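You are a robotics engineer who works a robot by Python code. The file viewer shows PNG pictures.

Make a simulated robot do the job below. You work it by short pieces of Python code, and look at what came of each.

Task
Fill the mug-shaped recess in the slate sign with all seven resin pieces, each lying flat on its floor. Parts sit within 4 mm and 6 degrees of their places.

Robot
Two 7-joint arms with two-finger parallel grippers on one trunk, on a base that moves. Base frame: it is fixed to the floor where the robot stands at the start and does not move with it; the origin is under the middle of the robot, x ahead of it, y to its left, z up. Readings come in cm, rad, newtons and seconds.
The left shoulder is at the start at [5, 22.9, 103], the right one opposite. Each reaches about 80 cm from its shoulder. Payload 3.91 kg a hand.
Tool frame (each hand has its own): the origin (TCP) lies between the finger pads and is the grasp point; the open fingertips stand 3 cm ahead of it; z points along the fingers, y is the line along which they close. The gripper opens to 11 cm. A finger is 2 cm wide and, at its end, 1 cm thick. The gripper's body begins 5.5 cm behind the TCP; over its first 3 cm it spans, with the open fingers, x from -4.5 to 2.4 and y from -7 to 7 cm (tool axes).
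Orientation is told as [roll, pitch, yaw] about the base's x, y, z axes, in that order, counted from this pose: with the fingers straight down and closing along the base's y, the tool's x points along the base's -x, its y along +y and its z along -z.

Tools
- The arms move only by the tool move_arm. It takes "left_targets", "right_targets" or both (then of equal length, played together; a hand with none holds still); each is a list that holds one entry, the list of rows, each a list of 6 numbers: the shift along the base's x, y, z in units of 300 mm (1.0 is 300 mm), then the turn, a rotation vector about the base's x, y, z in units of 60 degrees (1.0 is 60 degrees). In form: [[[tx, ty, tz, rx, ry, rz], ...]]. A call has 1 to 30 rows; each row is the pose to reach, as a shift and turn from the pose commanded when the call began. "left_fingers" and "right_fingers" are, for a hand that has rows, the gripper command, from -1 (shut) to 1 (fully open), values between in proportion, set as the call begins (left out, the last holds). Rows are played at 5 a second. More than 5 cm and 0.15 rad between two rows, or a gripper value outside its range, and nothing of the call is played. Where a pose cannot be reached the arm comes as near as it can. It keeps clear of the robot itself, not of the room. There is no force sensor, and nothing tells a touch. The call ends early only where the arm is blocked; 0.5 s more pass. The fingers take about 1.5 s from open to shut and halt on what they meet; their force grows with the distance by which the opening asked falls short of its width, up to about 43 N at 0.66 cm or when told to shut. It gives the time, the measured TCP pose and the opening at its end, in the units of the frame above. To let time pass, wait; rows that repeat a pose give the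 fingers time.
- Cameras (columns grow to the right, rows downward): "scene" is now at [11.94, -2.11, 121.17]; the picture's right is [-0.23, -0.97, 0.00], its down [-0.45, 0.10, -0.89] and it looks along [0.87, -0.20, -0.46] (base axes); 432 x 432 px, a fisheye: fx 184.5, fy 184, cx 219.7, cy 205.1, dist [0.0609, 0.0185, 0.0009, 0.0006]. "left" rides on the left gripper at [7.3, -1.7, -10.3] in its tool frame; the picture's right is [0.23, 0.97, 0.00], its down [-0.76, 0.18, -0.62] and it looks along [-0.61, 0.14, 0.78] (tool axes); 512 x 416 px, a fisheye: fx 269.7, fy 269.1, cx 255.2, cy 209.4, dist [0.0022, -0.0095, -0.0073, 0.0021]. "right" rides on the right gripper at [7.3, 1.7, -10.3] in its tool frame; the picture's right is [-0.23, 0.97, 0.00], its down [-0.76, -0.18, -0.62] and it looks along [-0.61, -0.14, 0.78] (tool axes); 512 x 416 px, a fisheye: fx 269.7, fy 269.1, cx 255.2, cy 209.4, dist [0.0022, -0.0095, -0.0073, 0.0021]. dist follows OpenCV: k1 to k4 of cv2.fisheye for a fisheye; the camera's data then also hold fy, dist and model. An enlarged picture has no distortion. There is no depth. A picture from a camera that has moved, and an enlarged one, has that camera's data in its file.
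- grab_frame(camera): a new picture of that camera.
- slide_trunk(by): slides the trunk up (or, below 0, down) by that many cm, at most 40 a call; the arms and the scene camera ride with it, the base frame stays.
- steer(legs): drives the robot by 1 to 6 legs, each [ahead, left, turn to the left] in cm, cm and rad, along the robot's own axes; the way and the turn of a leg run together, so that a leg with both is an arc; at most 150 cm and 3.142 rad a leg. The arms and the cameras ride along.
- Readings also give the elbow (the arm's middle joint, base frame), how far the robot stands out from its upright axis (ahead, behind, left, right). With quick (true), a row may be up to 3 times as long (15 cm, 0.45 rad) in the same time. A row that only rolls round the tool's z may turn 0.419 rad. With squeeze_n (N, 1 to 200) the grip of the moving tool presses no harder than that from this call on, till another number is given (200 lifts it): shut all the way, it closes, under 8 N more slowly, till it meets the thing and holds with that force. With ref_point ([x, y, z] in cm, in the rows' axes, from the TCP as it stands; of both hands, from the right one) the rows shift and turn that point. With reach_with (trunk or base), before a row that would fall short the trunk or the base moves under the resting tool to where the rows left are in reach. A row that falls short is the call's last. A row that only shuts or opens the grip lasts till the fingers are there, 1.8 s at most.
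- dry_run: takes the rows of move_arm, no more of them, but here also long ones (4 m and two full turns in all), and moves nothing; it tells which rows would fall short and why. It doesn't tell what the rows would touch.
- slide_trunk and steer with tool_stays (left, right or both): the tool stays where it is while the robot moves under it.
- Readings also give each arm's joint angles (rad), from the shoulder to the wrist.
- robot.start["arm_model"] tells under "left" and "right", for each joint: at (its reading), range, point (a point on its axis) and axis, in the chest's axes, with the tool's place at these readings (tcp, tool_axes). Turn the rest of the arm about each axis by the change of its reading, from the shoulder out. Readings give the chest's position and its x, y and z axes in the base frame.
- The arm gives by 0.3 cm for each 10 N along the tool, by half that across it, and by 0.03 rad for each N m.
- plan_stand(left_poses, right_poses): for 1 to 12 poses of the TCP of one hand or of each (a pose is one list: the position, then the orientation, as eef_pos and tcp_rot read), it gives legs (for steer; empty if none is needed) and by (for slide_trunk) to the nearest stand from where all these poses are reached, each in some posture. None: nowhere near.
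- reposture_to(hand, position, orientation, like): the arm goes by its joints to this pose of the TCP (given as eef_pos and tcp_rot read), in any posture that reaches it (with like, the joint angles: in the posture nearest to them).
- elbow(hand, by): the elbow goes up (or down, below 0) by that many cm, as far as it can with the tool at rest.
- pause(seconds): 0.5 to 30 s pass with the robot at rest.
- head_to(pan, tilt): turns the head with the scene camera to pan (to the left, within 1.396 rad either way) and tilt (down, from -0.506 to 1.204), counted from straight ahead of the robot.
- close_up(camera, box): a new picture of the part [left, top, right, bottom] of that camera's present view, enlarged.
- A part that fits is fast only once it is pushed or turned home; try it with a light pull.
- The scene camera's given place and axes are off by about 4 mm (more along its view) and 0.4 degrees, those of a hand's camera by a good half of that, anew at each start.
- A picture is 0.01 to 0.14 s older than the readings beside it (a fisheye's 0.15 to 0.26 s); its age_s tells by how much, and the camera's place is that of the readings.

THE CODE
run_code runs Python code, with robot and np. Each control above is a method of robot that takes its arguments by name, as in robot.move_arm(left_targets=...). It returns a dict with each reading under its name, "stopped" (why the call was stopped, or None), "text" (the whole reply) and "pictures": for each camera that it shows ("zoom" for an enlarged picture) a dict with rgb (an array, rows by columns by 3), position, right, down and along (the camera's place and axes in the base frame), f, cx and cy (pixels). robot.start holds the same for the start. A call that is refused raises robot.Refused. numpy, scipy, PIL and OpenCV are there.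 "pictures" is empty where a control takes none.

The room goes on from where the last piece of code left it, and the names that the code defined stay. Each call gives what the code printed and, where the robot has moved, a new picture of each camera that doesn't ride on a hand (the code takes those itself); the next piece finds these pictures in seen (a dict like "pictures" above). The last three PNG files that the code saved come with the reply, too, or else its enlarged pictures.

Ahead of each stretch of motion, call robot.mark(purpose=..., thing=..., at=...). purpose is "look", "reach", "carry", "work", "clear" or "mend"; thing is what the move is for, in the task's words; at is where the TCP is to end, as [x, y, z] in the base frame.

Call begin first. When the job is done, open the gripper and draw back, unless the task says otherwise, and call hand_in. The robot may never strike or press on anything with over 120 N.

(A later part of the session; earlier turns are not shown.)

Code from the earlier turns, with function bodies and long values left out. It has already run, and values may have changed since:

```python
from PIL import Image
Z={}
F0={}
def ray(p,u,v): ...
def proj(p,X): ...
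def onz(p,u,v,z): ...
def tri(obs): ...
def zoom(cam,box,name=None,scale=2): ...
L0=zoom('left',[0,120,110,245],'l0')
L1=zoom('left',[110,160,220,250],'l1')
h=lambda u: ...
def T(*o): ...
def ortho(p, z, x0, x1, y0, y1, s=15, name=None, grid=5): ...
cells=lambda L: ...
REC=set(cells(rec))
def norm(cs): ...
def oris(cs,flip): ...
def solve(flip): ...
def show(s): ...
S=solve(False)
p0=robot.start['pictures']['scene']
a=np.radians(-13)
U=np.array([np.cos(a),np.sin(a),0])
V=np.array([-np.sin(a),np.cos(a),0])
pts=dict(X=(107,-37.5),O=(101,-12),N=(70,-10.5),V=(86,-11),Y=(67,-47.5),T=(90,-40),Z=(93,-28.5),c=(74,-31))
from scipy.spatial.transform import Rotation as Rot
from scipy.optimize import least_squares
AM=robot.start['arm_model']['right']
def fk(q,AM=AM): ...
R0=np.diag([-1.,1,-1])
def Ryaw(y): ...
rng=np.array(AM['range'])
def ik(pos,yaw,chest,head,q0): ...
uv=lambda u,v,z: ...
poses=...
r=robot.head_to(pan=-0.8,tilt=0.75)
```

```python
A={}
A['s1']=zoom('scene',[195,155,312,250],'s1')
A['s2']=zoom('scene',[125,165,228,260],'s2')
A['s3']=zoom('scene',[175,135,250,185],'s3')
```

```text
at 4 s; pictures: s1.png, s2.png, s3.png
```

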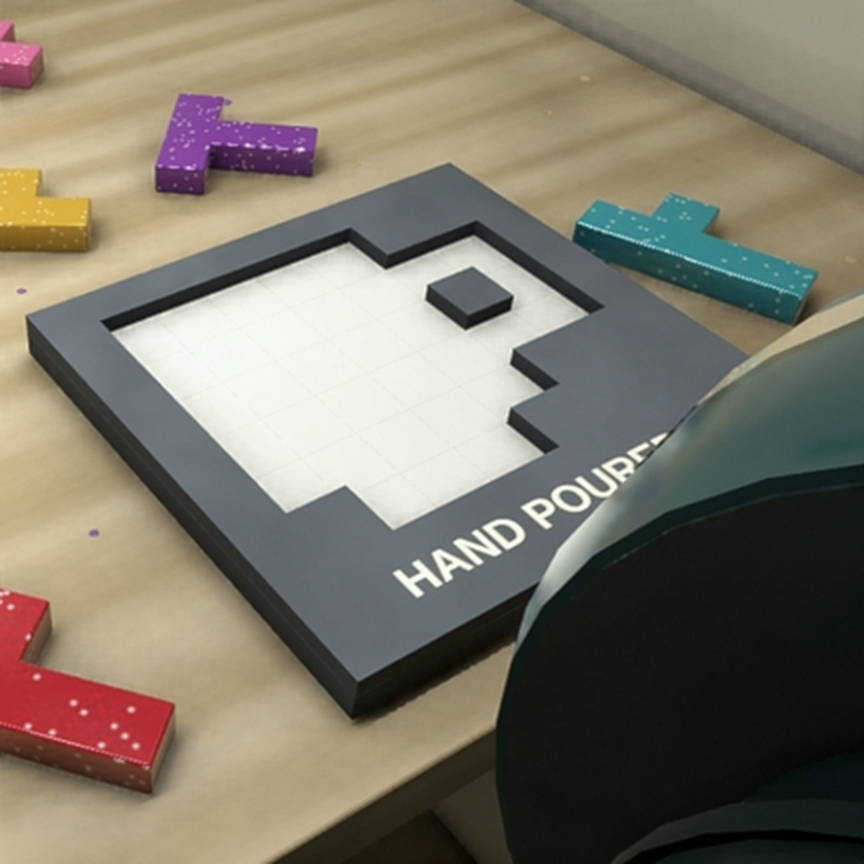

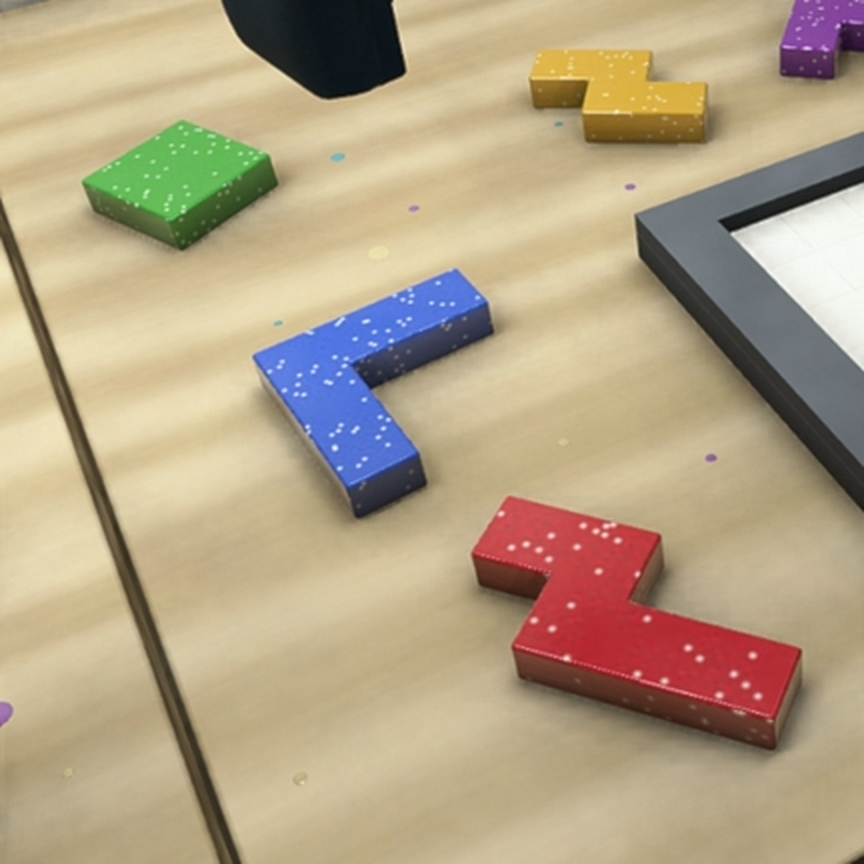

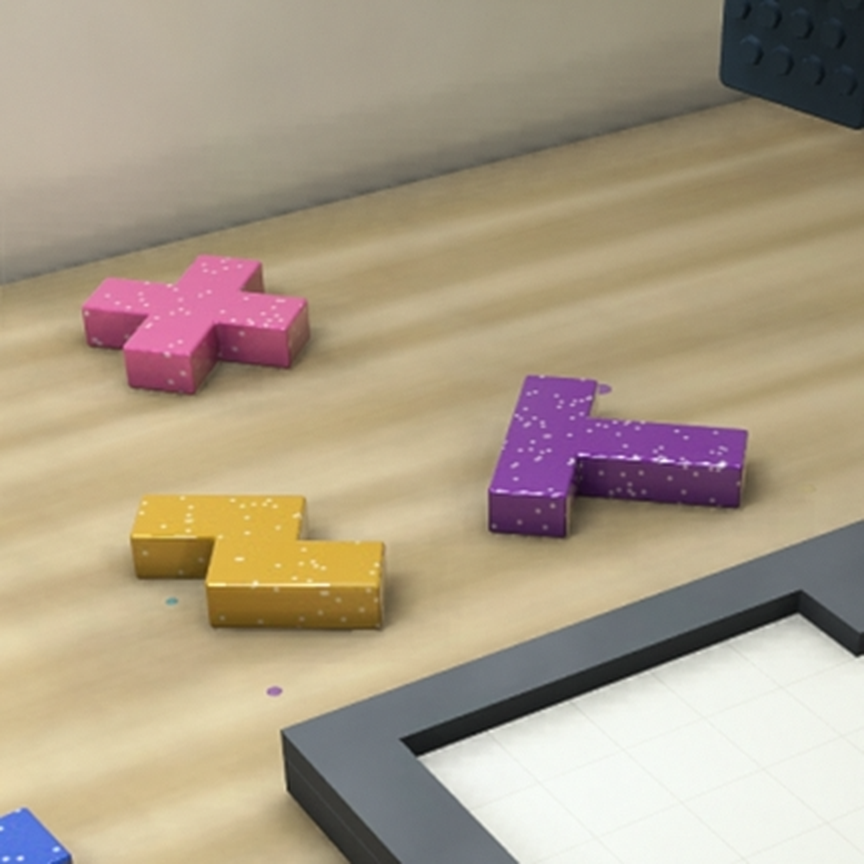

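```python
def grab(c,name=None):
    r=robot.grab_frame(camera=c);p=r['pictures'][c]
    if name: Image.fromarray(p['rgb']).resize((1024,832) if c!='scene' else (864,864),Image.LANCZOS).save(name+'.png')
    return p
A['r']=grab('right','r');A['l']=grab('left','l')
```

```text
at 4 s; pictures: r.png, l.png
```

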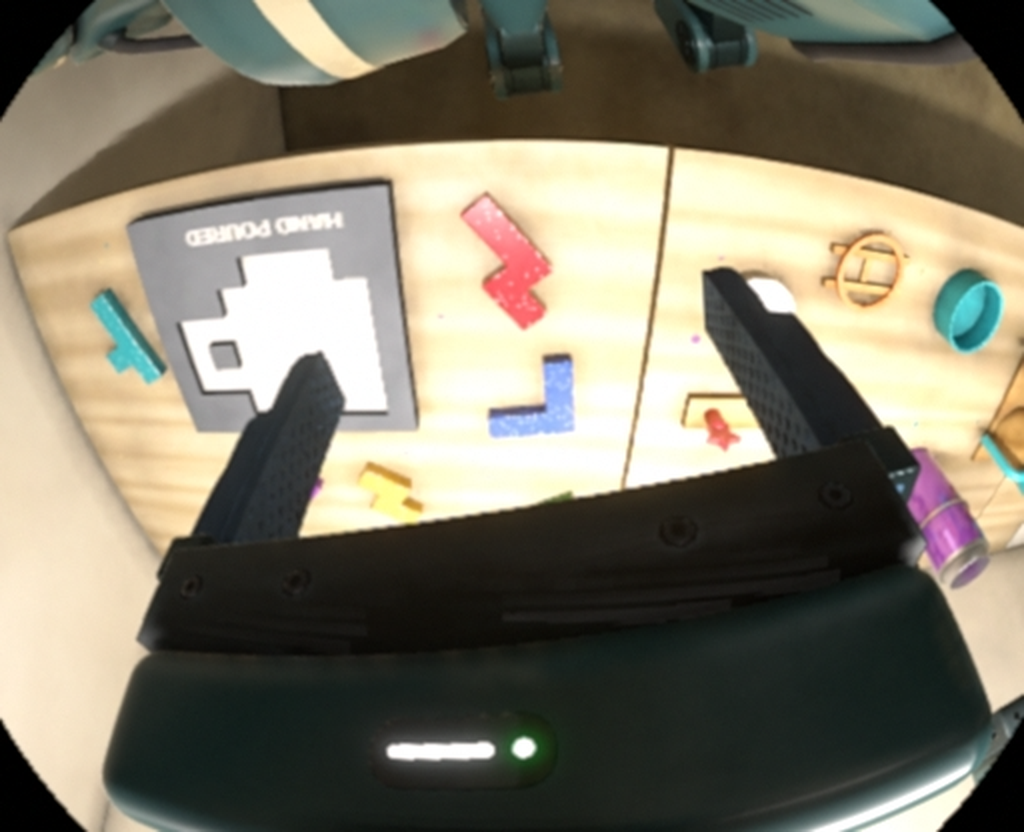

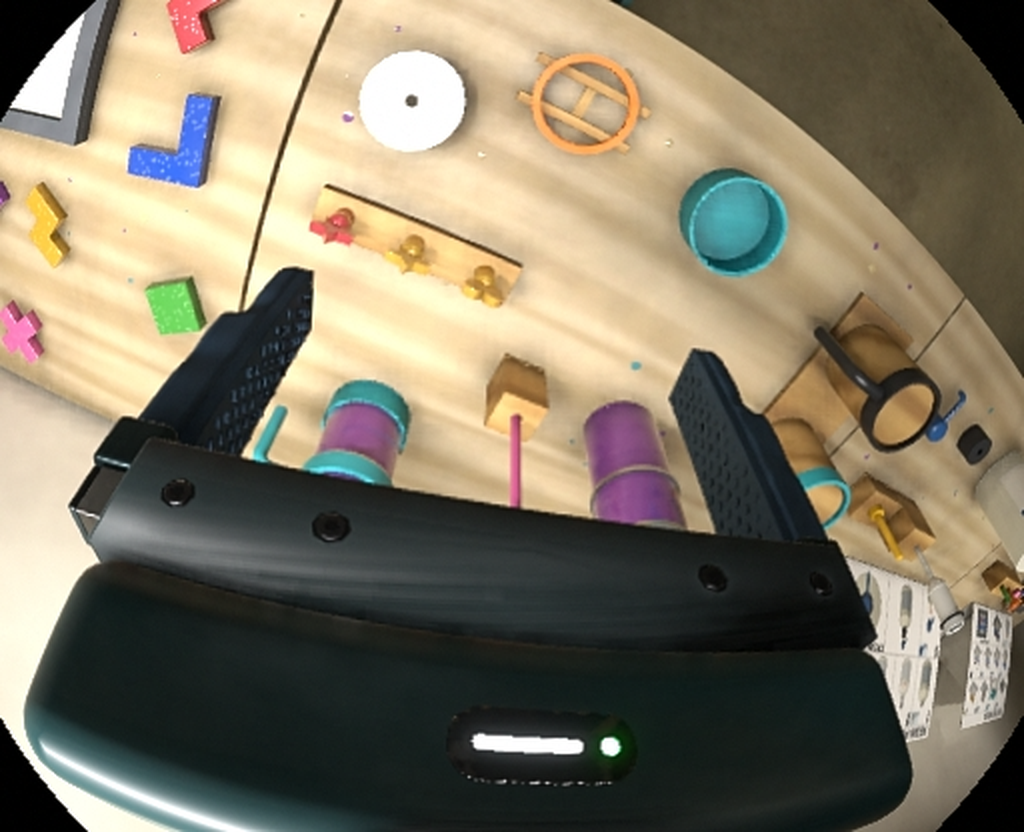

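```python
A['r1']=zoom('right',[40,80,215,225],'r1')
A['r2']=zoom('right',[170,85,310,265],'r2')
A['l1']=zoom('left',[0,0,130,190],'l1')
```

```text
at 4 s; pictures: r1.png, r2.png, l1.png
```

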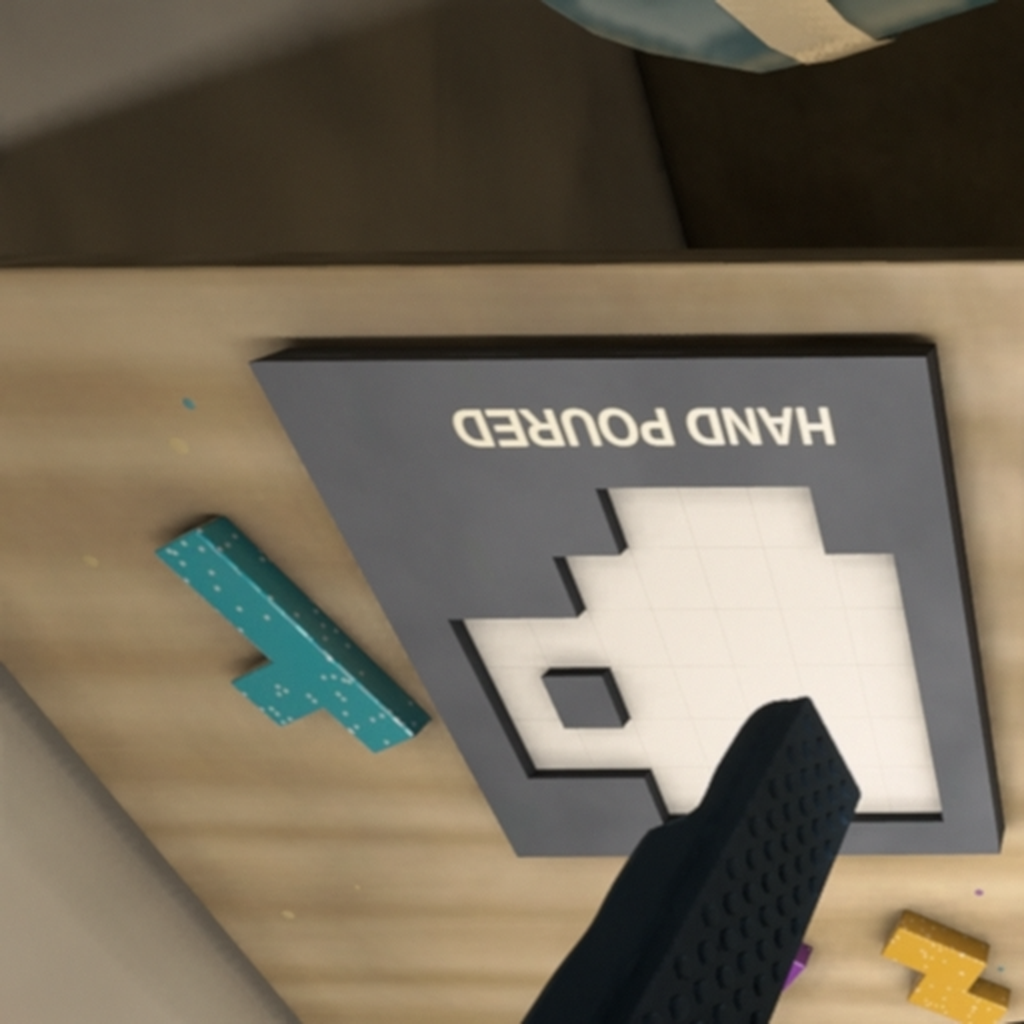

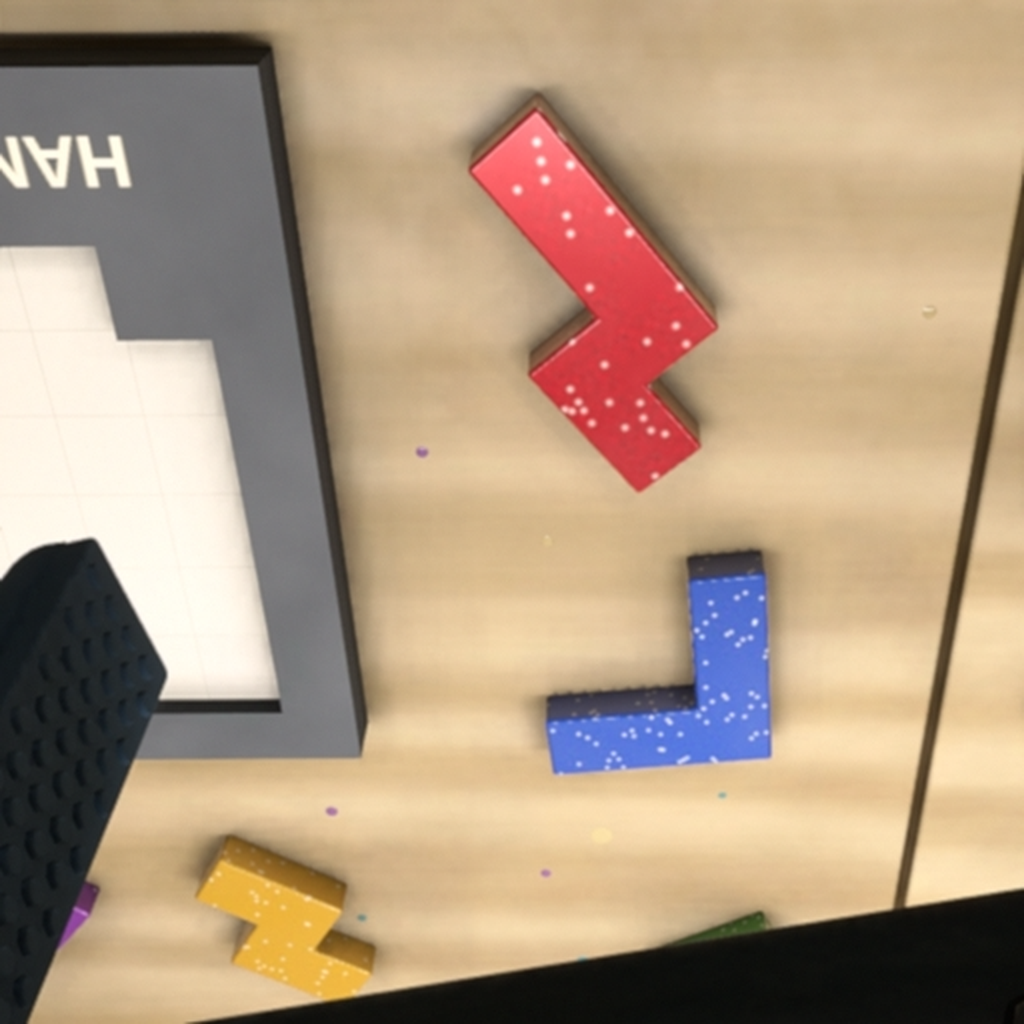

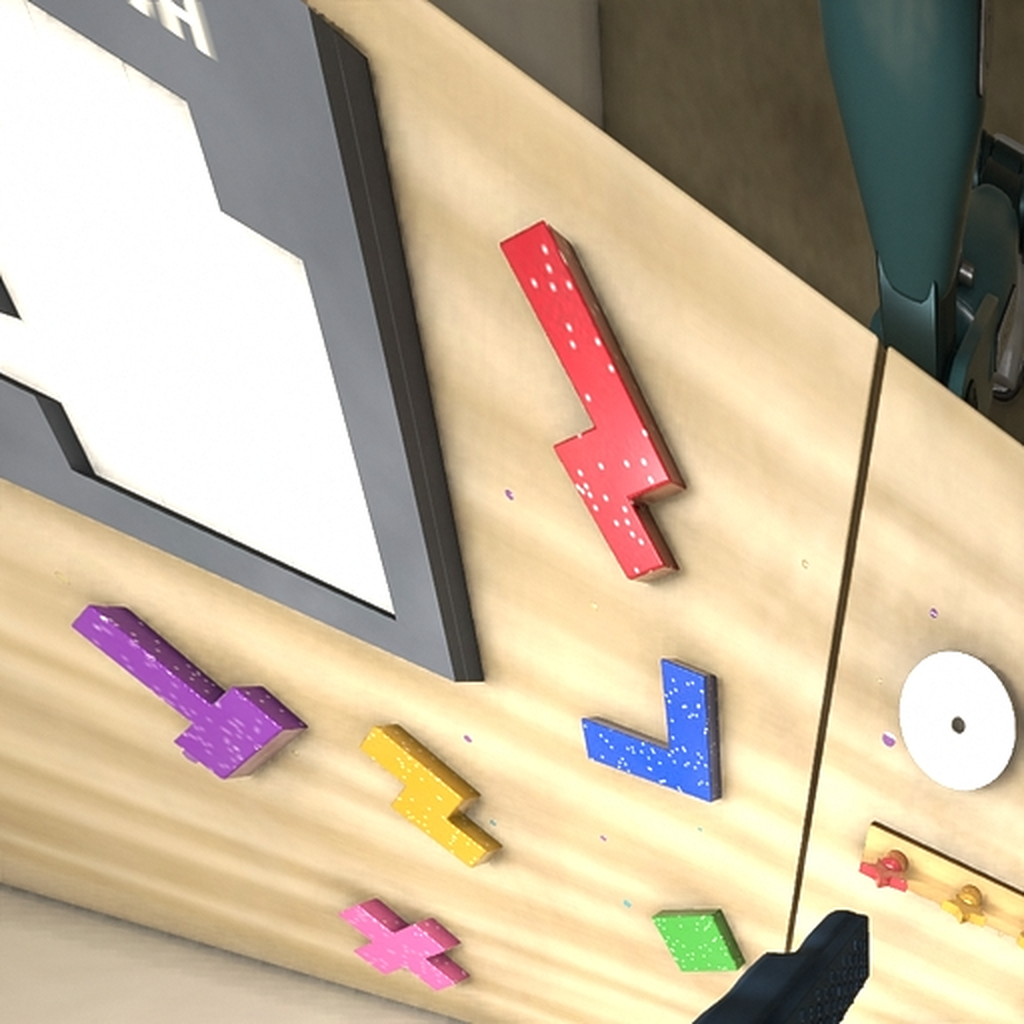

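```python
SOL=S[0]
def outline(cs):
    # directed edges clockwise (in col,row picture), returns list of loops of (vertex, outward sign vector)
    E={}
    for c,r in cs:
        if (c,r-1) not in cs: E[(c,r)]=(c+1,r)
        if (c+1,r) not in cs: E[(c+1,r)]=(c+1,r+1)
        if (c,r+1) not in cs: E[(c+1,r+1)]=(c,r+1)
        if (c-1,r) not in cs: E[(c,r+1)]=(c,r)
    loops=[]
    while E:
        s=min(E);L=[s];n=E.pop(s)
        while n!=s: L.append(n);n=E.pop(n)
        out=[]
        for i,v in enumerate(L):
            d0=np.subtract(v,L[i-1]);d1=np.subtract(L[(i+1)%len(L)],v)
            if (d0!=d1).any(): out.append((v,np.array([d0[1]+d1[1],-d0[0]-d1[0]])))
        loops.append(out)
    return loops
OUT={k:outline(v) for k,v in SOL.items()}; OUT['S']=outline(REC)
SG={k:{v:s for L in OUT[k] for v,s in L} for k in OUT}
CEN={k:np.mean(list(v),0)+.5 for k,v in SOL.items()}; CEN['S']=np.array([3.,3.])
def l2w(pose,xy,z):
    # pose: x,y,heading of the 'up' direction; local xy: (col,row) cm
    c,s=np.cos(pose[2]),np.sin(pose[2]); xy=np.asarray(xy,float)
    X=pose[0]+xy[...,0]*s-xy[...,1]*c; Y=pose[1]-xy[...,0]*c-xy[...,1]*s
    return np.stack([X,Y,np.zeros_like(X)+z],-1)
def loc(G,k,v):
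    if k=='S':
        if isinstance(v,str): return np.array([G['oL'] if v[1]=='L' else G['oR'],G['oT'] if v[0]=='T' else G['oB']])
        return (np.array(v)-CEN[k])*G['p']+SG[k][v]*G['g']
    return (np.array(v)-CEN[k])*G['p']-SG[k][v]*G['i']
def hz(G,k,lev):
    if k=='S': return G['zt']+{'t':G['hs'],'f':G['hs']-G['d'],'b':0}[lev]
    return G['zt']+{'t':G['hp'],'b':0}[lev]
def camfix(p,dm,dn=None):
    Rm=np.stack([p['right'],p['down'],p['along']],1)
    u_,_,vt=np.linalg.svd(Rm);Rm=u_@vt
    pos=p['position']+Rm@dm[:3]; Rm=Rm@Rot.from_rotvec(dm[3:]).as_matrix()
    if dn is not None: pos=pos+dn[:3]; Rm=Rot.from_rotvec(dn[3:]).as_matrix()@Rm
    q=dict(p);q.update(position=pos,right=Rm[:,0],down=Rm[:,1],along=Rm[:,2]);return q
CL=[] # (pic, cam, stop, obj, vertex, level, u, v)
def clk(p,cam,stop,k,lev,d):
    for v,(a_,b_) in d.items(): CL.append((p,cam,stop,k,v,lev,h(a_),h(b_)))
clk(A['s1'],'scene','s1','S','t',{'TL':(27,315),'TR':(449,162),'BL':(357,682),(0,0):(101,321),(5,0):(352,228),(5,1):(386,255),(7,1):(475,221),(7,4):(604,307),(5,4):(514,348),(5,5):(559,383),(4,5):(511,408),(4,6):(558,447),(1,6):(394,529),(1,5):(346,486),(0,5):(287,513),(5,2):(428,286),(6,2):(472,266),(6,3):(513,297),(5,3):(468,315)})
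clk(A['s1'],'scene','s1','S','b',{'BL':(353,718),'TL':(30,352)})
clk(A['s1'],'scene','s1','S','f',{(5,3):(467,328),(5,1):(385,268)})
clk(A['r1'],'right','r1','S','t',{'BR':(250,362),'BL':(925,357),'TL':(999,853),'TR':(518,856),(4,6):(597,489),(1,6):(809,487),(1,5):(826,553),(0,5):(894,553),(0,0):(943,821),(4,5):(619,555),(5,5):(553,557),(5,4):(578,617),(7,4):(448,620),(7,1):(528,778),(5,1):(644,777),(6,3):(542,676),(5,3):(603,676),(5,2):(623,728),(6,2):(564,728)})
clk(A['r2'],'right','r1','S','t',{'BL':(258,65),'TL':(361,757),(1,6):(96,247),(1,5):(117,340),(0,5):(213,340),(0,0):(281,713)})
clk(A['l1'],'left','l1','S','t',{'TL':(455,681),(1,6):(187,102),(1,5):(219,210),(0,5):(303,260),(0,0):(395,618)})
clk(A['l1'],'left','l1','S','b',{'TL':(483,681)})
clk(Z['a'],'scene','s0','S','t',{'TL':(66,289),'TR':(625,289),'BR':(833,582),'BL':(98,583),(0,0):(126,310),(5,0):(452,309),(7,1):(598,337),(7,4):(661,433),(5,4):(516,434),(4,6):(474,510),(1,6):(239,510),(0,5):(153,472),(1,5):(231,472)})
clk(Z['a'],'scene','s0','S','b',{'BR':(827,634),'BL':(96,636)})
clk(L0,'left','l0','S','t',{'BR':(276,280),'TR':(416,722),(7,4):(421,528),(7,1):(459,667),(4,6):(634,498),(1,6):(855,571),(5,5):(565,525)})
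clk(L0,'left','l0','S','b',{'BR':(331,262)})
clk(A['r2'],'right','r1','N','t',{(1,6):(535,110),(1,3):(718,326),(2,2):(700,447),(3,2):(639,491),(3,4):(530,375),(2,4):(597,318),(2,6):(471,170)})
clk(A['s2'],'scene','s1','N','t',{(1,6):(776,718),(1,3):(513,646),(2,3):(551,572),(2,2):(472,552),(3,2):(509,496),(3,4):(661,534),(2,4):(627,600),(2,6):(801,649)})
clk(A['s2'],'scene','s1','N','b',{(1,6):(773,748),(1,3):(518,677)})
clk(A['l1'],'left','l1','N','t',{(1,6):(546,222),(2,6):(500,243),(2,4):(595,429),(3,4):(554,447),(3,2):(629,578),(2,2):(664,566),(1,3):(671,481)})
clk(L1,'left','l0','N','t',{(1,3):(462,626),(3,4):(224,593),(3,2):(333,741),(2,2):(418,722),(2,4):(317,571)})
clk(A['s2'],'scene','s1','V','t',{(7,1):(253,357),(7,4):(456,268),(6,4):(489,300),(6,2):(353,364),(4,2):(419,452),(4,1):(349,486)})
clk(A['s2'],'scene','s1','V','b',{(4,1):(357,517),(4,2):(427,484)})
clk(A['r2'],'right','r1','V','t',{(7,1):(771,757),(7,4):(553,773),(6,4):(547,721),(6,2):(696,708),(4,2):(692,579),(4,1):(765,574)})
clk(A['l1'],'left','l1','V','t',{(7,1):(711,800),(7,4):(587,759),(6,4):(583,719),(6,2):(669,748),(4,2):(662,659),(4,1):(705,674)})
clk(A['s3'],'scene','s1','Z','t',{(0,0):(144,494),(2,0):(306,496),(2,1):(299,540),(3,1):(385,542),(3,2):(382,585),(1,2):(206,582),(1,1):(216,536),(0,1):(132,534)})
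clk(A['r2'],'right','r1','Z','t',{(3,2):(221,862),(3,1):(196,896),(1,2):(342,909),(2,0):(233,961)})
clk(A['l1'],'left','l1','Z','t',{(3,1):(362,746),(2,0):(392,807),(0,0):(471,866)})
clk(A['s3'],'scene','s1','T','t',{(2,0):(489,489),(2,1):(567,491),(3,1):(577,455),(3,3):(743,464),(4,3):(748,430),(4,1):(589,417),(5,1):(597,379),(5,0):(525,376)})
clk(A['l1'],'left','l1','T','t',{(4,3):(73,624),(5,0):(221,778),(5,1):(175,741)})
clk(A['s3'],'scene','s1','X','t',{(4,2):(199,255),(5,2):(262,261),(6,3):(307,298),(6,4):(291,331),(5,5):(193,354),(4,5):(124,348),(3,4):(83,308),(3,3):(107,278)})
clk(A['s2'],'scene','s1','O','t',{(2,4):(83,183),(4,4):(182,120),(4,6):(269,153),(2,6):(175,221)})
clk(A['l1'],'left','l1','O','t',{(4,6):(653,915),(4,4):(681,971)})
clk(A['s1'],'scene','s1','Y','t',{(0,1):(576,224),(1,1):(598,198),(1,2):(650,216),(2,2):(671,192),(2,3):(719,208),(1,3):(701,234),(1,5):(818,272),(0,5):(801,298)})
clk(A['r1'],'right','r1','Y','t',{(0,1):(415,735),(1,1):(376,752),(1,2):(325,707),(2,2):(282,726),(2,3):(232,683),(1,3):(273,662),(1,5):(156,552),(0,5):(200,529)})
G=dict(p=2.6,g=0.05,i=0.05,zt=84.2,hs=1.6,d=0.7,hp=1.4,oL=-10.,oR=13.,oT=-10.,oB=12.)
hd=dict(S=-13,N=27,V=82,Z=-45,T=40,X=-55,O=10,Y=8)
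PO={k:np.array([*pts['c' if k=='S' else k],np.radians(v)]) for k,v in hd.items()}
CM={c:np.zeros(6) for c in ['scene','left','right']}; SN={}
def bundle():
    stops=sorted({c[2] for c in CL}); gk=list(G); pk=list(PO); ck=list(CM)
    def unpack(x):
        g=dict(zip(gk,x[:len(gk)]));o=len(gk)
        po={k:x[o+3*j:o+3*j+3] for j,k in enumerate(pk)};o+=3*len(pk)
        cm={k:x[o+6*j:o+6*j+6] for j,k in enumerate(ck)};o+=6*len(ck)
        sn={k:x[o+6*j:o+6*j+6] for j,k in enumerate(stops)}
        return g,po,cm,sn
    def f(x):
        g,po,cm,sn=unpack(x);res=[];cache={}
        for p,cam,st,k,v,lev,a_,b_ in CL:
            if id(p) not in cache: cache[id(p)]=camfix(p,cm[cam],sn[st])
            res+=list((proj(cache[id(p)],l2w(po[k],loc(g,k,v),hz(g,k,lev)))-[a_,b_])/0.7)
        for k in ck: res+=list(cm[k]/(np.r_[[.3]*3,[.005]*3]*(1 if k=='scene' else .6)))
        for k in stops: res+=list(sn[k]/np.r_[[.08]*3,[.001]*3])
        return np.array(res)
    x0=np.concatenate([[G[k] for k in gk],*[PO[k] for k in pk],*[CM[k] for k in ck],*[SN.get(k,np.zeros(6)) for k in stops]])
    r=least_squares(f,x0,loss='soft_l1',f_scale=2,x_scale='jac')
    g,po,cm,sn=unpack(r.x);G.update(g);PO.update(po);CM.update(cm);SN.update(sn)
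    sd=np.sqrt(np.diag(np.linalg.inv(r.jac.T@r.jac)))
    print({k:(round(G[k],3),round(s,3)) for k,s in zip(gk,sd)})
    for k in pk: print(k,PO[k][:2].round(2),round(np.degrees(PO[k][2]),2),'uv',np.round([PO[k][:2]@U[:2],PO[k][:2]@V[:2]],1))
    for k in ck: print(k,CM[k].round(4))
    for k in stops: print(k,SN[k].round(4))
    e=r.fun[:2*len(CL)].reshape(-1,2)*.7; print('rms',np.sqrt((e**2).mean()))
    for c,ee in zip(CL,e):
        if np.hypot(*ee)>1.8: print(c[1:6],ee.round(1))
bundle()
```

```text
{'p': (np.float64(2.586), np.float64(0.008)), 'g': (np.float64(0.025), np.float64(0.01)), 'i': (np.float64(0.105), np.float64(0.006)), 'zt': (np.float64(85.077), np.float64(0.162)), 'hs': (np.float64(1.975), np.float64(0.027)), 'd': (np.float64(0.675), np.float64(0.054)), 'hp': (np.float64(1.339), np.float64(0.032)), 'oL': (np.float64(-10.157), np.float64(0.032)), 'oR': (np.float64(12.769), np.float64(0.04)), 'oT': (np.float64(-9.756), np.float64(0.04)), 'oB': (np.float64(12.158), np.float64(0.038))}
S [ 71.48 -29.53] -12.4 uv [ 76.3 -12.7]
N [ 70.14 -10.19] 27.48 uv [70.6  5.8]
V [ 83.78 -10.45] 82.77 uv [84.   8.7]
Z [ 91.66 -27.72] -45.61 uv [95.5 -6.4]
T [ 88.87 -39.24] 36.63 uv [ 95.4 -18.2]
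X [105.33 -36.08] -57.22 uv [110.7 -11.5]
O [ 98.79 -11.37] 16.11 uv [98.8 11.1]
Y [ 67.07 -47.3 ] 9.4 uv [ 76. -31.]
scene [-0.2372  0.0949  0.4894  0.0012 -0.0075 -0.0045]
left [ 0.1408 -0.0905 -0.1289 -0.0045 -0.0009  0.0013]
right [-0.0805 -0.0247 -0.0941  0.0005 -0.0012  0.0042]
l0 [-0.0252  0.0088  0.0641 -0.0002 -0.0003 -0.0002]
l1 [-0.0088  0.0098 -0.0544  0.0003 -0.0001  0.    ]
r1 [-0.0181 -0.012   0.011   0.0001  0.     -0.0004]
s0 [ 0.0139 -0.037  -0.0444  0.0001 -0.0003 -0.0001]
s1 [0.0391 0.0299 0.024  0.     0.0002 0.0005]
rms 0.5699557260243712
('scene', 's0', 'S', 'BR', 'b') [-2.7  0.4]
('left', 'l0', 'N', (2, 4), 't') [1.8 0.2]
('scene', 's1', 'T', (2, 1), 't') [-0.2  2.2]
('scene', 's1', 'X', (6, 4), 't') [-1.5 -1.2]
at 4 s; pictures: none, as the robot has not moved
```

```python
A['f1']=zoom('right',[115,165,195,245],'f1')
A['f2']=zoom('right',[335,120,415,200],'f2')
A['f3']=zoom('scene',[120,90,280,175],'f3')
st=robot.grab_frame(camera='right'); print(st.keys()); print(st['text'])
```

```text
dict_keys(['stopped', 'text', 'taken', 'pictures'])
taken
at 4 s; pictures: f1.png, f2.png, f3.png
```

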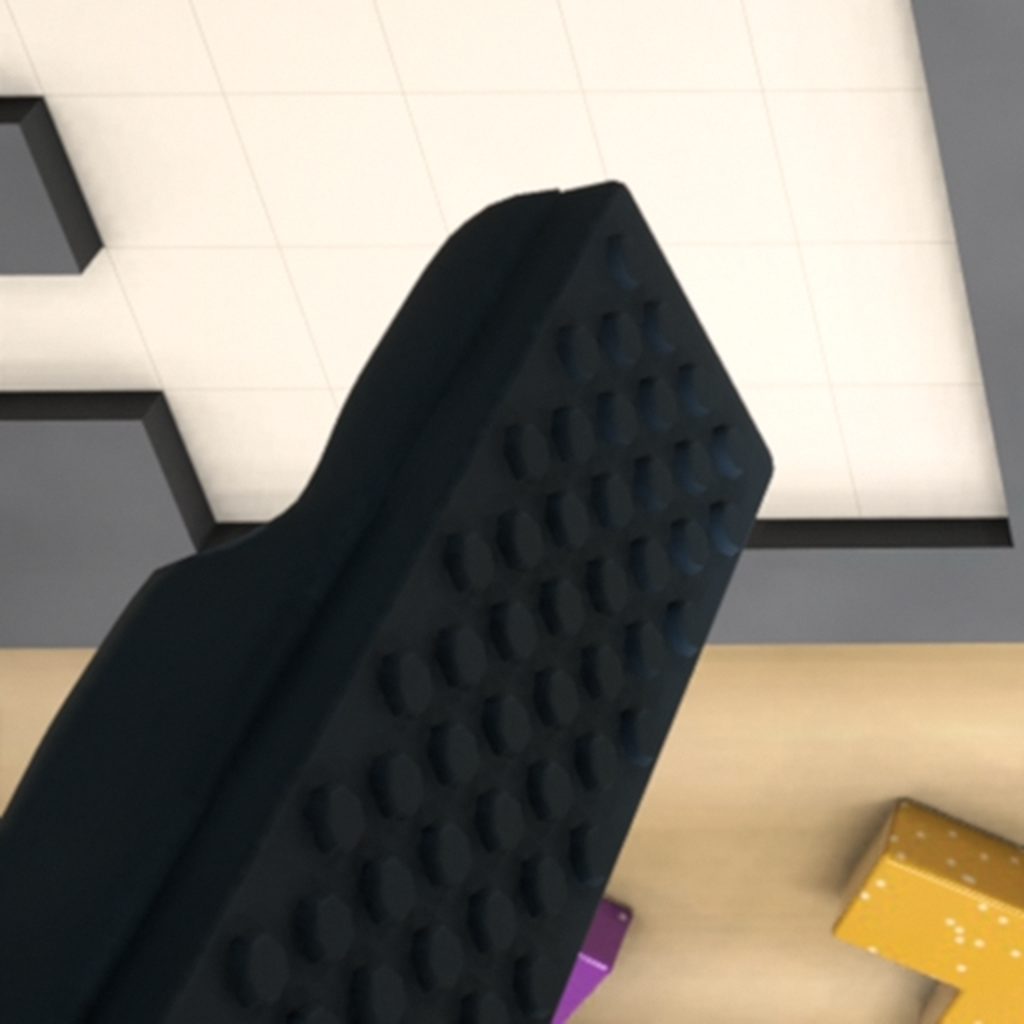

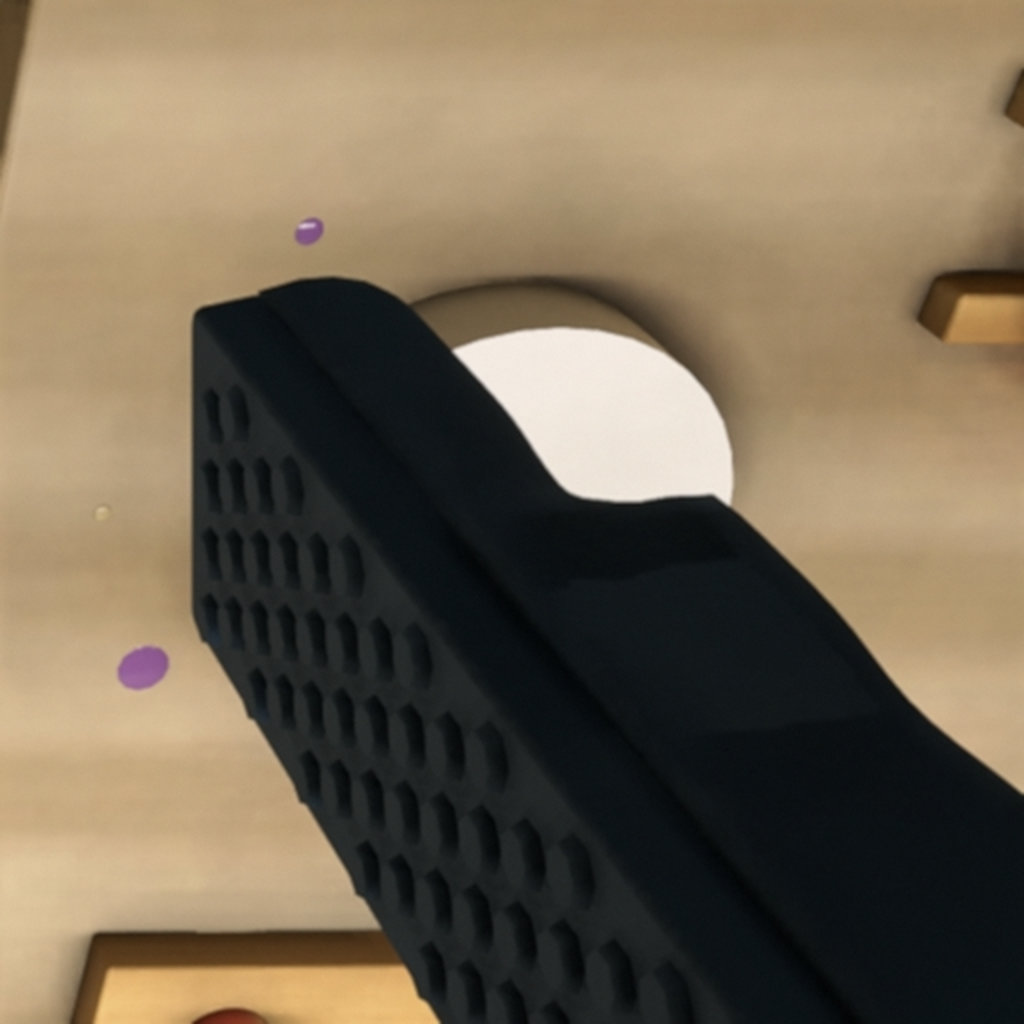

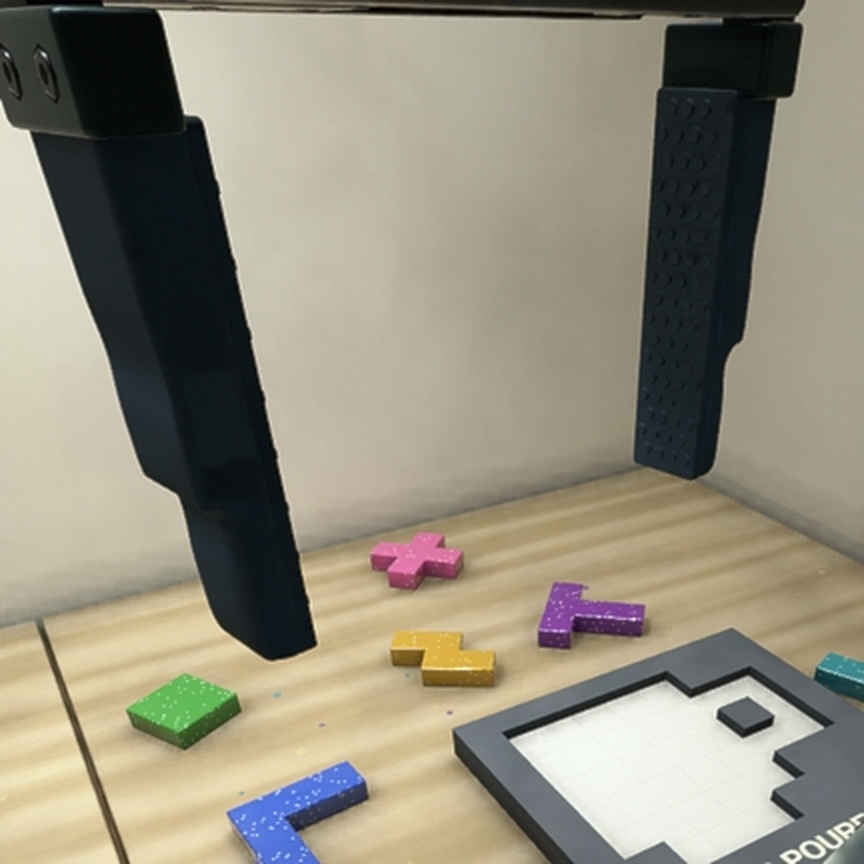

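```python
def Rtool(rpy): return Rot.from_euler('xyz',rpy).as_matrix()@R0
st=r
Rt=Rtool(st['right_tcp_rot']);Pt=np.array(st['right_eef_pos'])
pc=A['f1']
print('cam in tool',Rt.T@(pc['position']-Pt),[ (Rt.T@pc[k]).round(4) for k in('right','down','along')])
ps=robot.start;Rs=Rtool(ps['right_tcp_rot']);print('start',Rs.T@(F0['right']['position']-np.array(ps['right_eef_pos'])),[ (Rs.T@F0['right'][k]).round(4) for k in('right','down','along')])
FC=[(A['f1'],622,177,[1,-5.5,3]),(A['f1'],777,466,[-1,-5.5,3]),(A['f2'],193,311,[1,5.5,3]),(A['f2'],193,616,[-1,5.5,3])]
for fix in [np.zeros(6),CM['right']]:
  for p,a_,b_,X in FC:
    q=camfix(p,fix);o=Rt.T@(q['position']-Pt);d=Rt.T@ray(q,h(a_),h(b_))
    print(X,(o+d*(X[1]-o[1])/d[1]).round(2),(o+d*(3-o[2])/d[2]).round(2))
```

```text
cam in tool [  7.26955178   1.63450721 -10.18273554] [array([-0.2284,  0.9735, -0.0016]), array([-0.7606, -0.1795, -0.624 ]), array([-0.6077, -0.1412,  0.7815])]
start [  7.22   1.77 -10.19] [array([-2.267e-01,  9.740e-01, -4.000e-04]), array([-0.7615, -0.1775, -0.6234]), array([-0.6072, -0.141 ,  0.7819])]
[1, -5.5, 3] [ 0.89 -5.5   2.88] [ 0.83 -5.57  3.  ]
[-1, -5.5, 3] [-1.03 -5.5   2.88] [-1.1  -5.56  3.  ]
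[1, 5.5, 3] [0.83 5.5  3.03] [0.84 5.49 3.  ]
[-1, 5.5, 3] [-1.05  5.5   3.01] [-1.04  5.5   3.  ]
[1, -5.5, 3] [ 1.07 -5.5   2.72] [ 0.93 -5.65  3.  ]
[-1, -5.5, 3] [-0.82 -5.5   2.71] [-1.01 -5.66  3.  ]
[1, 5.5, 3] [0.8  5.5  3.18] [0.89 5.45 3.  ]
[-1, 5.5, 3] [-1.12  5.5   3.19] [-1.    5.44  3.  ]
at 4 s; pictures: none, as the robot has not moved
```

```python
for p,cam,stp,pxs in [(A['r1'],'right','r1',[(0,665),(300,1024),(0,268),(1000,262)]),(A['s3'],'scene','s1',[(0,286),(750,99)]),(A['l1'],'left','l1',[(0,885),(470,1022)])]:
    q=camfix(p,CM[cam],SN[stp])
    for a_,b_ in pxs:
        X=onz(q,h(a_),h(b_),85.05);print(cam,X.round(1),np.round([X@U,X@V],1))
CMD=dict(p=np.array([62.55,-8.50,113.28]),yaw=0.013,tilt=np.zeros(2))
def Rcmd(yaw,tilt): return Rot.from_rotvec([tilt[0],tilt[1],0])*Rot.from_euler('z',yaw)
def plan(wps,vmax=4.0,wmax=0.14,blend=2.0,acc=1.6,vend=None,tilt=None):
    # wps: list of (x,y,z,yaw); blended polyline, eased; returns poses per row
    W=np.array([[*CMD['p'],CMD['yaw']]]+[list(w) for w in wps],float)
    k=vmax/wmax
    seg=[max(np.linalg.norm(b[:3]-a_[:3]),abs(b[3]-a_[3])*k,1e-6) for a_,b in zip(W[:-1],W[1:])]
    s=np.r_[0,np.cumsum(seg)];L=s[-1]
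    ds=min(0.05,L/50);ss=np.linspace(0,L,int(L/ds)+1);P=np.stack([np.interp(ss,s,W[:,j]) for j in range(4)],1)
    if len(W)>2 and blend>0:
        n=int(min(blend,L/3)/ds);Pp=np.vstack([2*P[0]-P[n:0:-1],P,2*P[-1]-P[-2:-n-2:-1]])
        P=np.stack([np.convolve(Pp[:,j],np.ones(2*n+1)/(2*n+1),'valid') for j in range(4)],1)
    ae=acc if vend is None else vend
    v=np.minimum(vmax,np.minimum(np.sqrt(2*acc*(ss+.02)),np.sqrt(2*ae*(L-ss+.02))))
    t=np.r_[0,np.cumsum(np.diff(ss)/((v[1:]+v[:-1])/2))];n=max(2,int(np.ceil(t[-1])))
    tt=np.linspace(0,t[-1],n+1)[1:]
    return np.stack([np.interp(tt,t,P[:,j]) for j in range(4)],1)
def rows_of(P,tilt=None):
    R0c=Rcmd(CMD['yaw'],CMD['tilt']);rows=[]
    for j,w in enumerate(P):
        tl=CMD['tilt'] if tilt is None else CMD['tilt']+(np.array(tilt)-CMD['tilt'])*(j+1)/len(P)
        rv=(Rcmd(w[3],tl)*R0c.inv()).as_rotvec()
        rows.append([*((w[:3]-CMD['p'])/30),*(rv/np.radians(60))])
    return [[float(x) for x in r_] for r_ in rows]
LAST=r
def go(wps,width=None,dry=False,tilt=None,squeeze=None,hold=0,**kw):
    global LAST
    P=plan(wps,**kw)
    if hold: P=np.vstack([P]+[P[-1:]]*hold)
    rows=rows_of(P,tilt)
    if dry:
        print(len(rows),robot.dry_run(right_targets=[rows])['text']);return
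    a_={}
    if width is not None: a_['right_fingers']=float(np.clip(width/5.5-1,-1,1))
    if squeeze is not None: a_['squeeze_n']=squeeze
    LAST=robot.move_arm(right_targets=[rows],**a_)
    CMD['p']=P[-1,:3].copy();CMD['yaw']=P[-1,3]
    if tilt is not None: CMD['tilt']=np.array(tilt,float)
    rep(len(rows));return LAST
def rep(n=0):
    L_=LAST;el=np.array(L_['right_elbow'])
    print(f"rows {n} stopped {L_['stopped']} t {L_['time_s']} cmd {CMD['p'].round(2)} {np.degrees(CMD['yaw']):.2f} | read {L_['right_eef_pos']} {np.degrees(L_['right_tcp_rot']).round(2)} w {L_['right_grip_width']}")
    print('  q',L_['right_joint angles'],'elbow uvz',np.round([el@U,el@V,el[2]],1),'chest',L_['chest position'])
    if L_['stopped']: print(L_['text'])
# grasp: grid point (col,row) and hand yaw relative to the piece's heading
GR=dict(Y=((1.0,2.5),-180,5.0),N=((2.55,3.0),-90,5.0),Z=((1.0,0.45),-180,5.0),O=((3.5,5.0),-90,5.0),T=((3.5,1.5),-90,7.6),X=((4.5,3.5),-90,7.6),V=((6.5,2.5),-180,2.4))
def gpose(k,pose=None):
    pose=PO[k] if pose is None else pose
    X=l2w(pose,(np.array(GR[k][0])-CEN[k])*G['p'],0);return X[0],X[1],pose[2]+np.radians(GR[k][1])
def tpose(k):
    X=l2w(PO['S'],(CEN[k]-CEN['S'])*G['p'],0);return np.array([X[0],X[1],PO['S'][2]])
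for k in GR:
    a_=gpose(k);b_=gpose(k,tpose(k));print(k,np.round(a_[:2],2),round(np.degrees(a_[2]),1),'->',np.round(b_[:2],2),round(np.degrees(b_[2]),1))
x,y,w=gpose('Y')
go([(x,y,94,w)],dry=True)
```

```text
right [ 65.  -61.2  85. ] [ 77.1 -45. ]
right [ 88.  -66.2  85. ] [100.6 -44.7]
right [ 52.6 -47.1  85. ] [ 61.8 -34. ]
right [ 59.9 -14.   85. ] [61.5 -0.2]
scene [114.  -33.4  85. ] [118.6  -6.9]
scene [106.5 -67.6  85. ] [118.9 -41.9]
left [107.7 -66.2  85. ] [119.8 -40.3]
left [114.  -35.6  85. ] [119.1  -9.1]
Y [ 68.21 -47.9 ] -170.6 -> [ 73.86 -24.76] -192.4
N [ 72.98 -10.61] -62.5 -> [ 71.73 -28.39] -102.4
Z [ 93.58 -27.83] -225.6 -> [ 79.03 -25.9 ] -192.4
O [ 99.15 -12.62] -73.9 -> [ 66.16 -29.68] -102.4
T [ 88.04 -39.86] -53.4 -> [ 74.99 -31.63] -102.4
X [105.33 -36.08] -147.2 -> [ 69.39 -33.04] -102.4
V [ 85.19 -11.67] -97.2 -> [ 70.8  -38.65] -192.4
24 every row is in reach
at 4 s; pictures: scene
```

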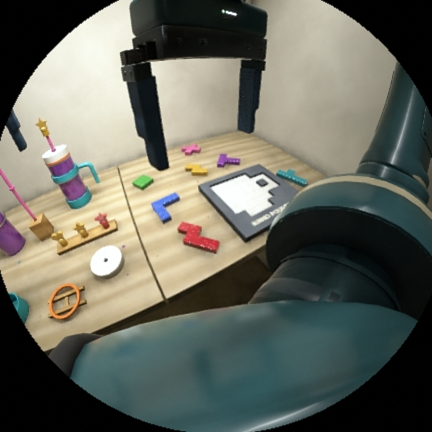

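```python
robot.mark(purpose='reach',thing='teal resin piece',at=[x,y,88.8])
go([(x,y,93.5,w)],width=7.0)
B={}
B['r']=grab('right','r')
```

```text
rows 24 stopped None t 9.2 cmd [ 68.21 -47.9   93.5 ] -170.60 | read [68.23, -48.18, 93.49] [  -0.29    0.   -170.63] w 6.97
  q [0.52, 2.115, -0.707, 1.728, -1.119, 1.398, -0.354] elbow uvz [ 47.7 -30.7 117.2] chest [39.85, 9.2, 103.19]
at 9 s; pictures: scene, r.png
```

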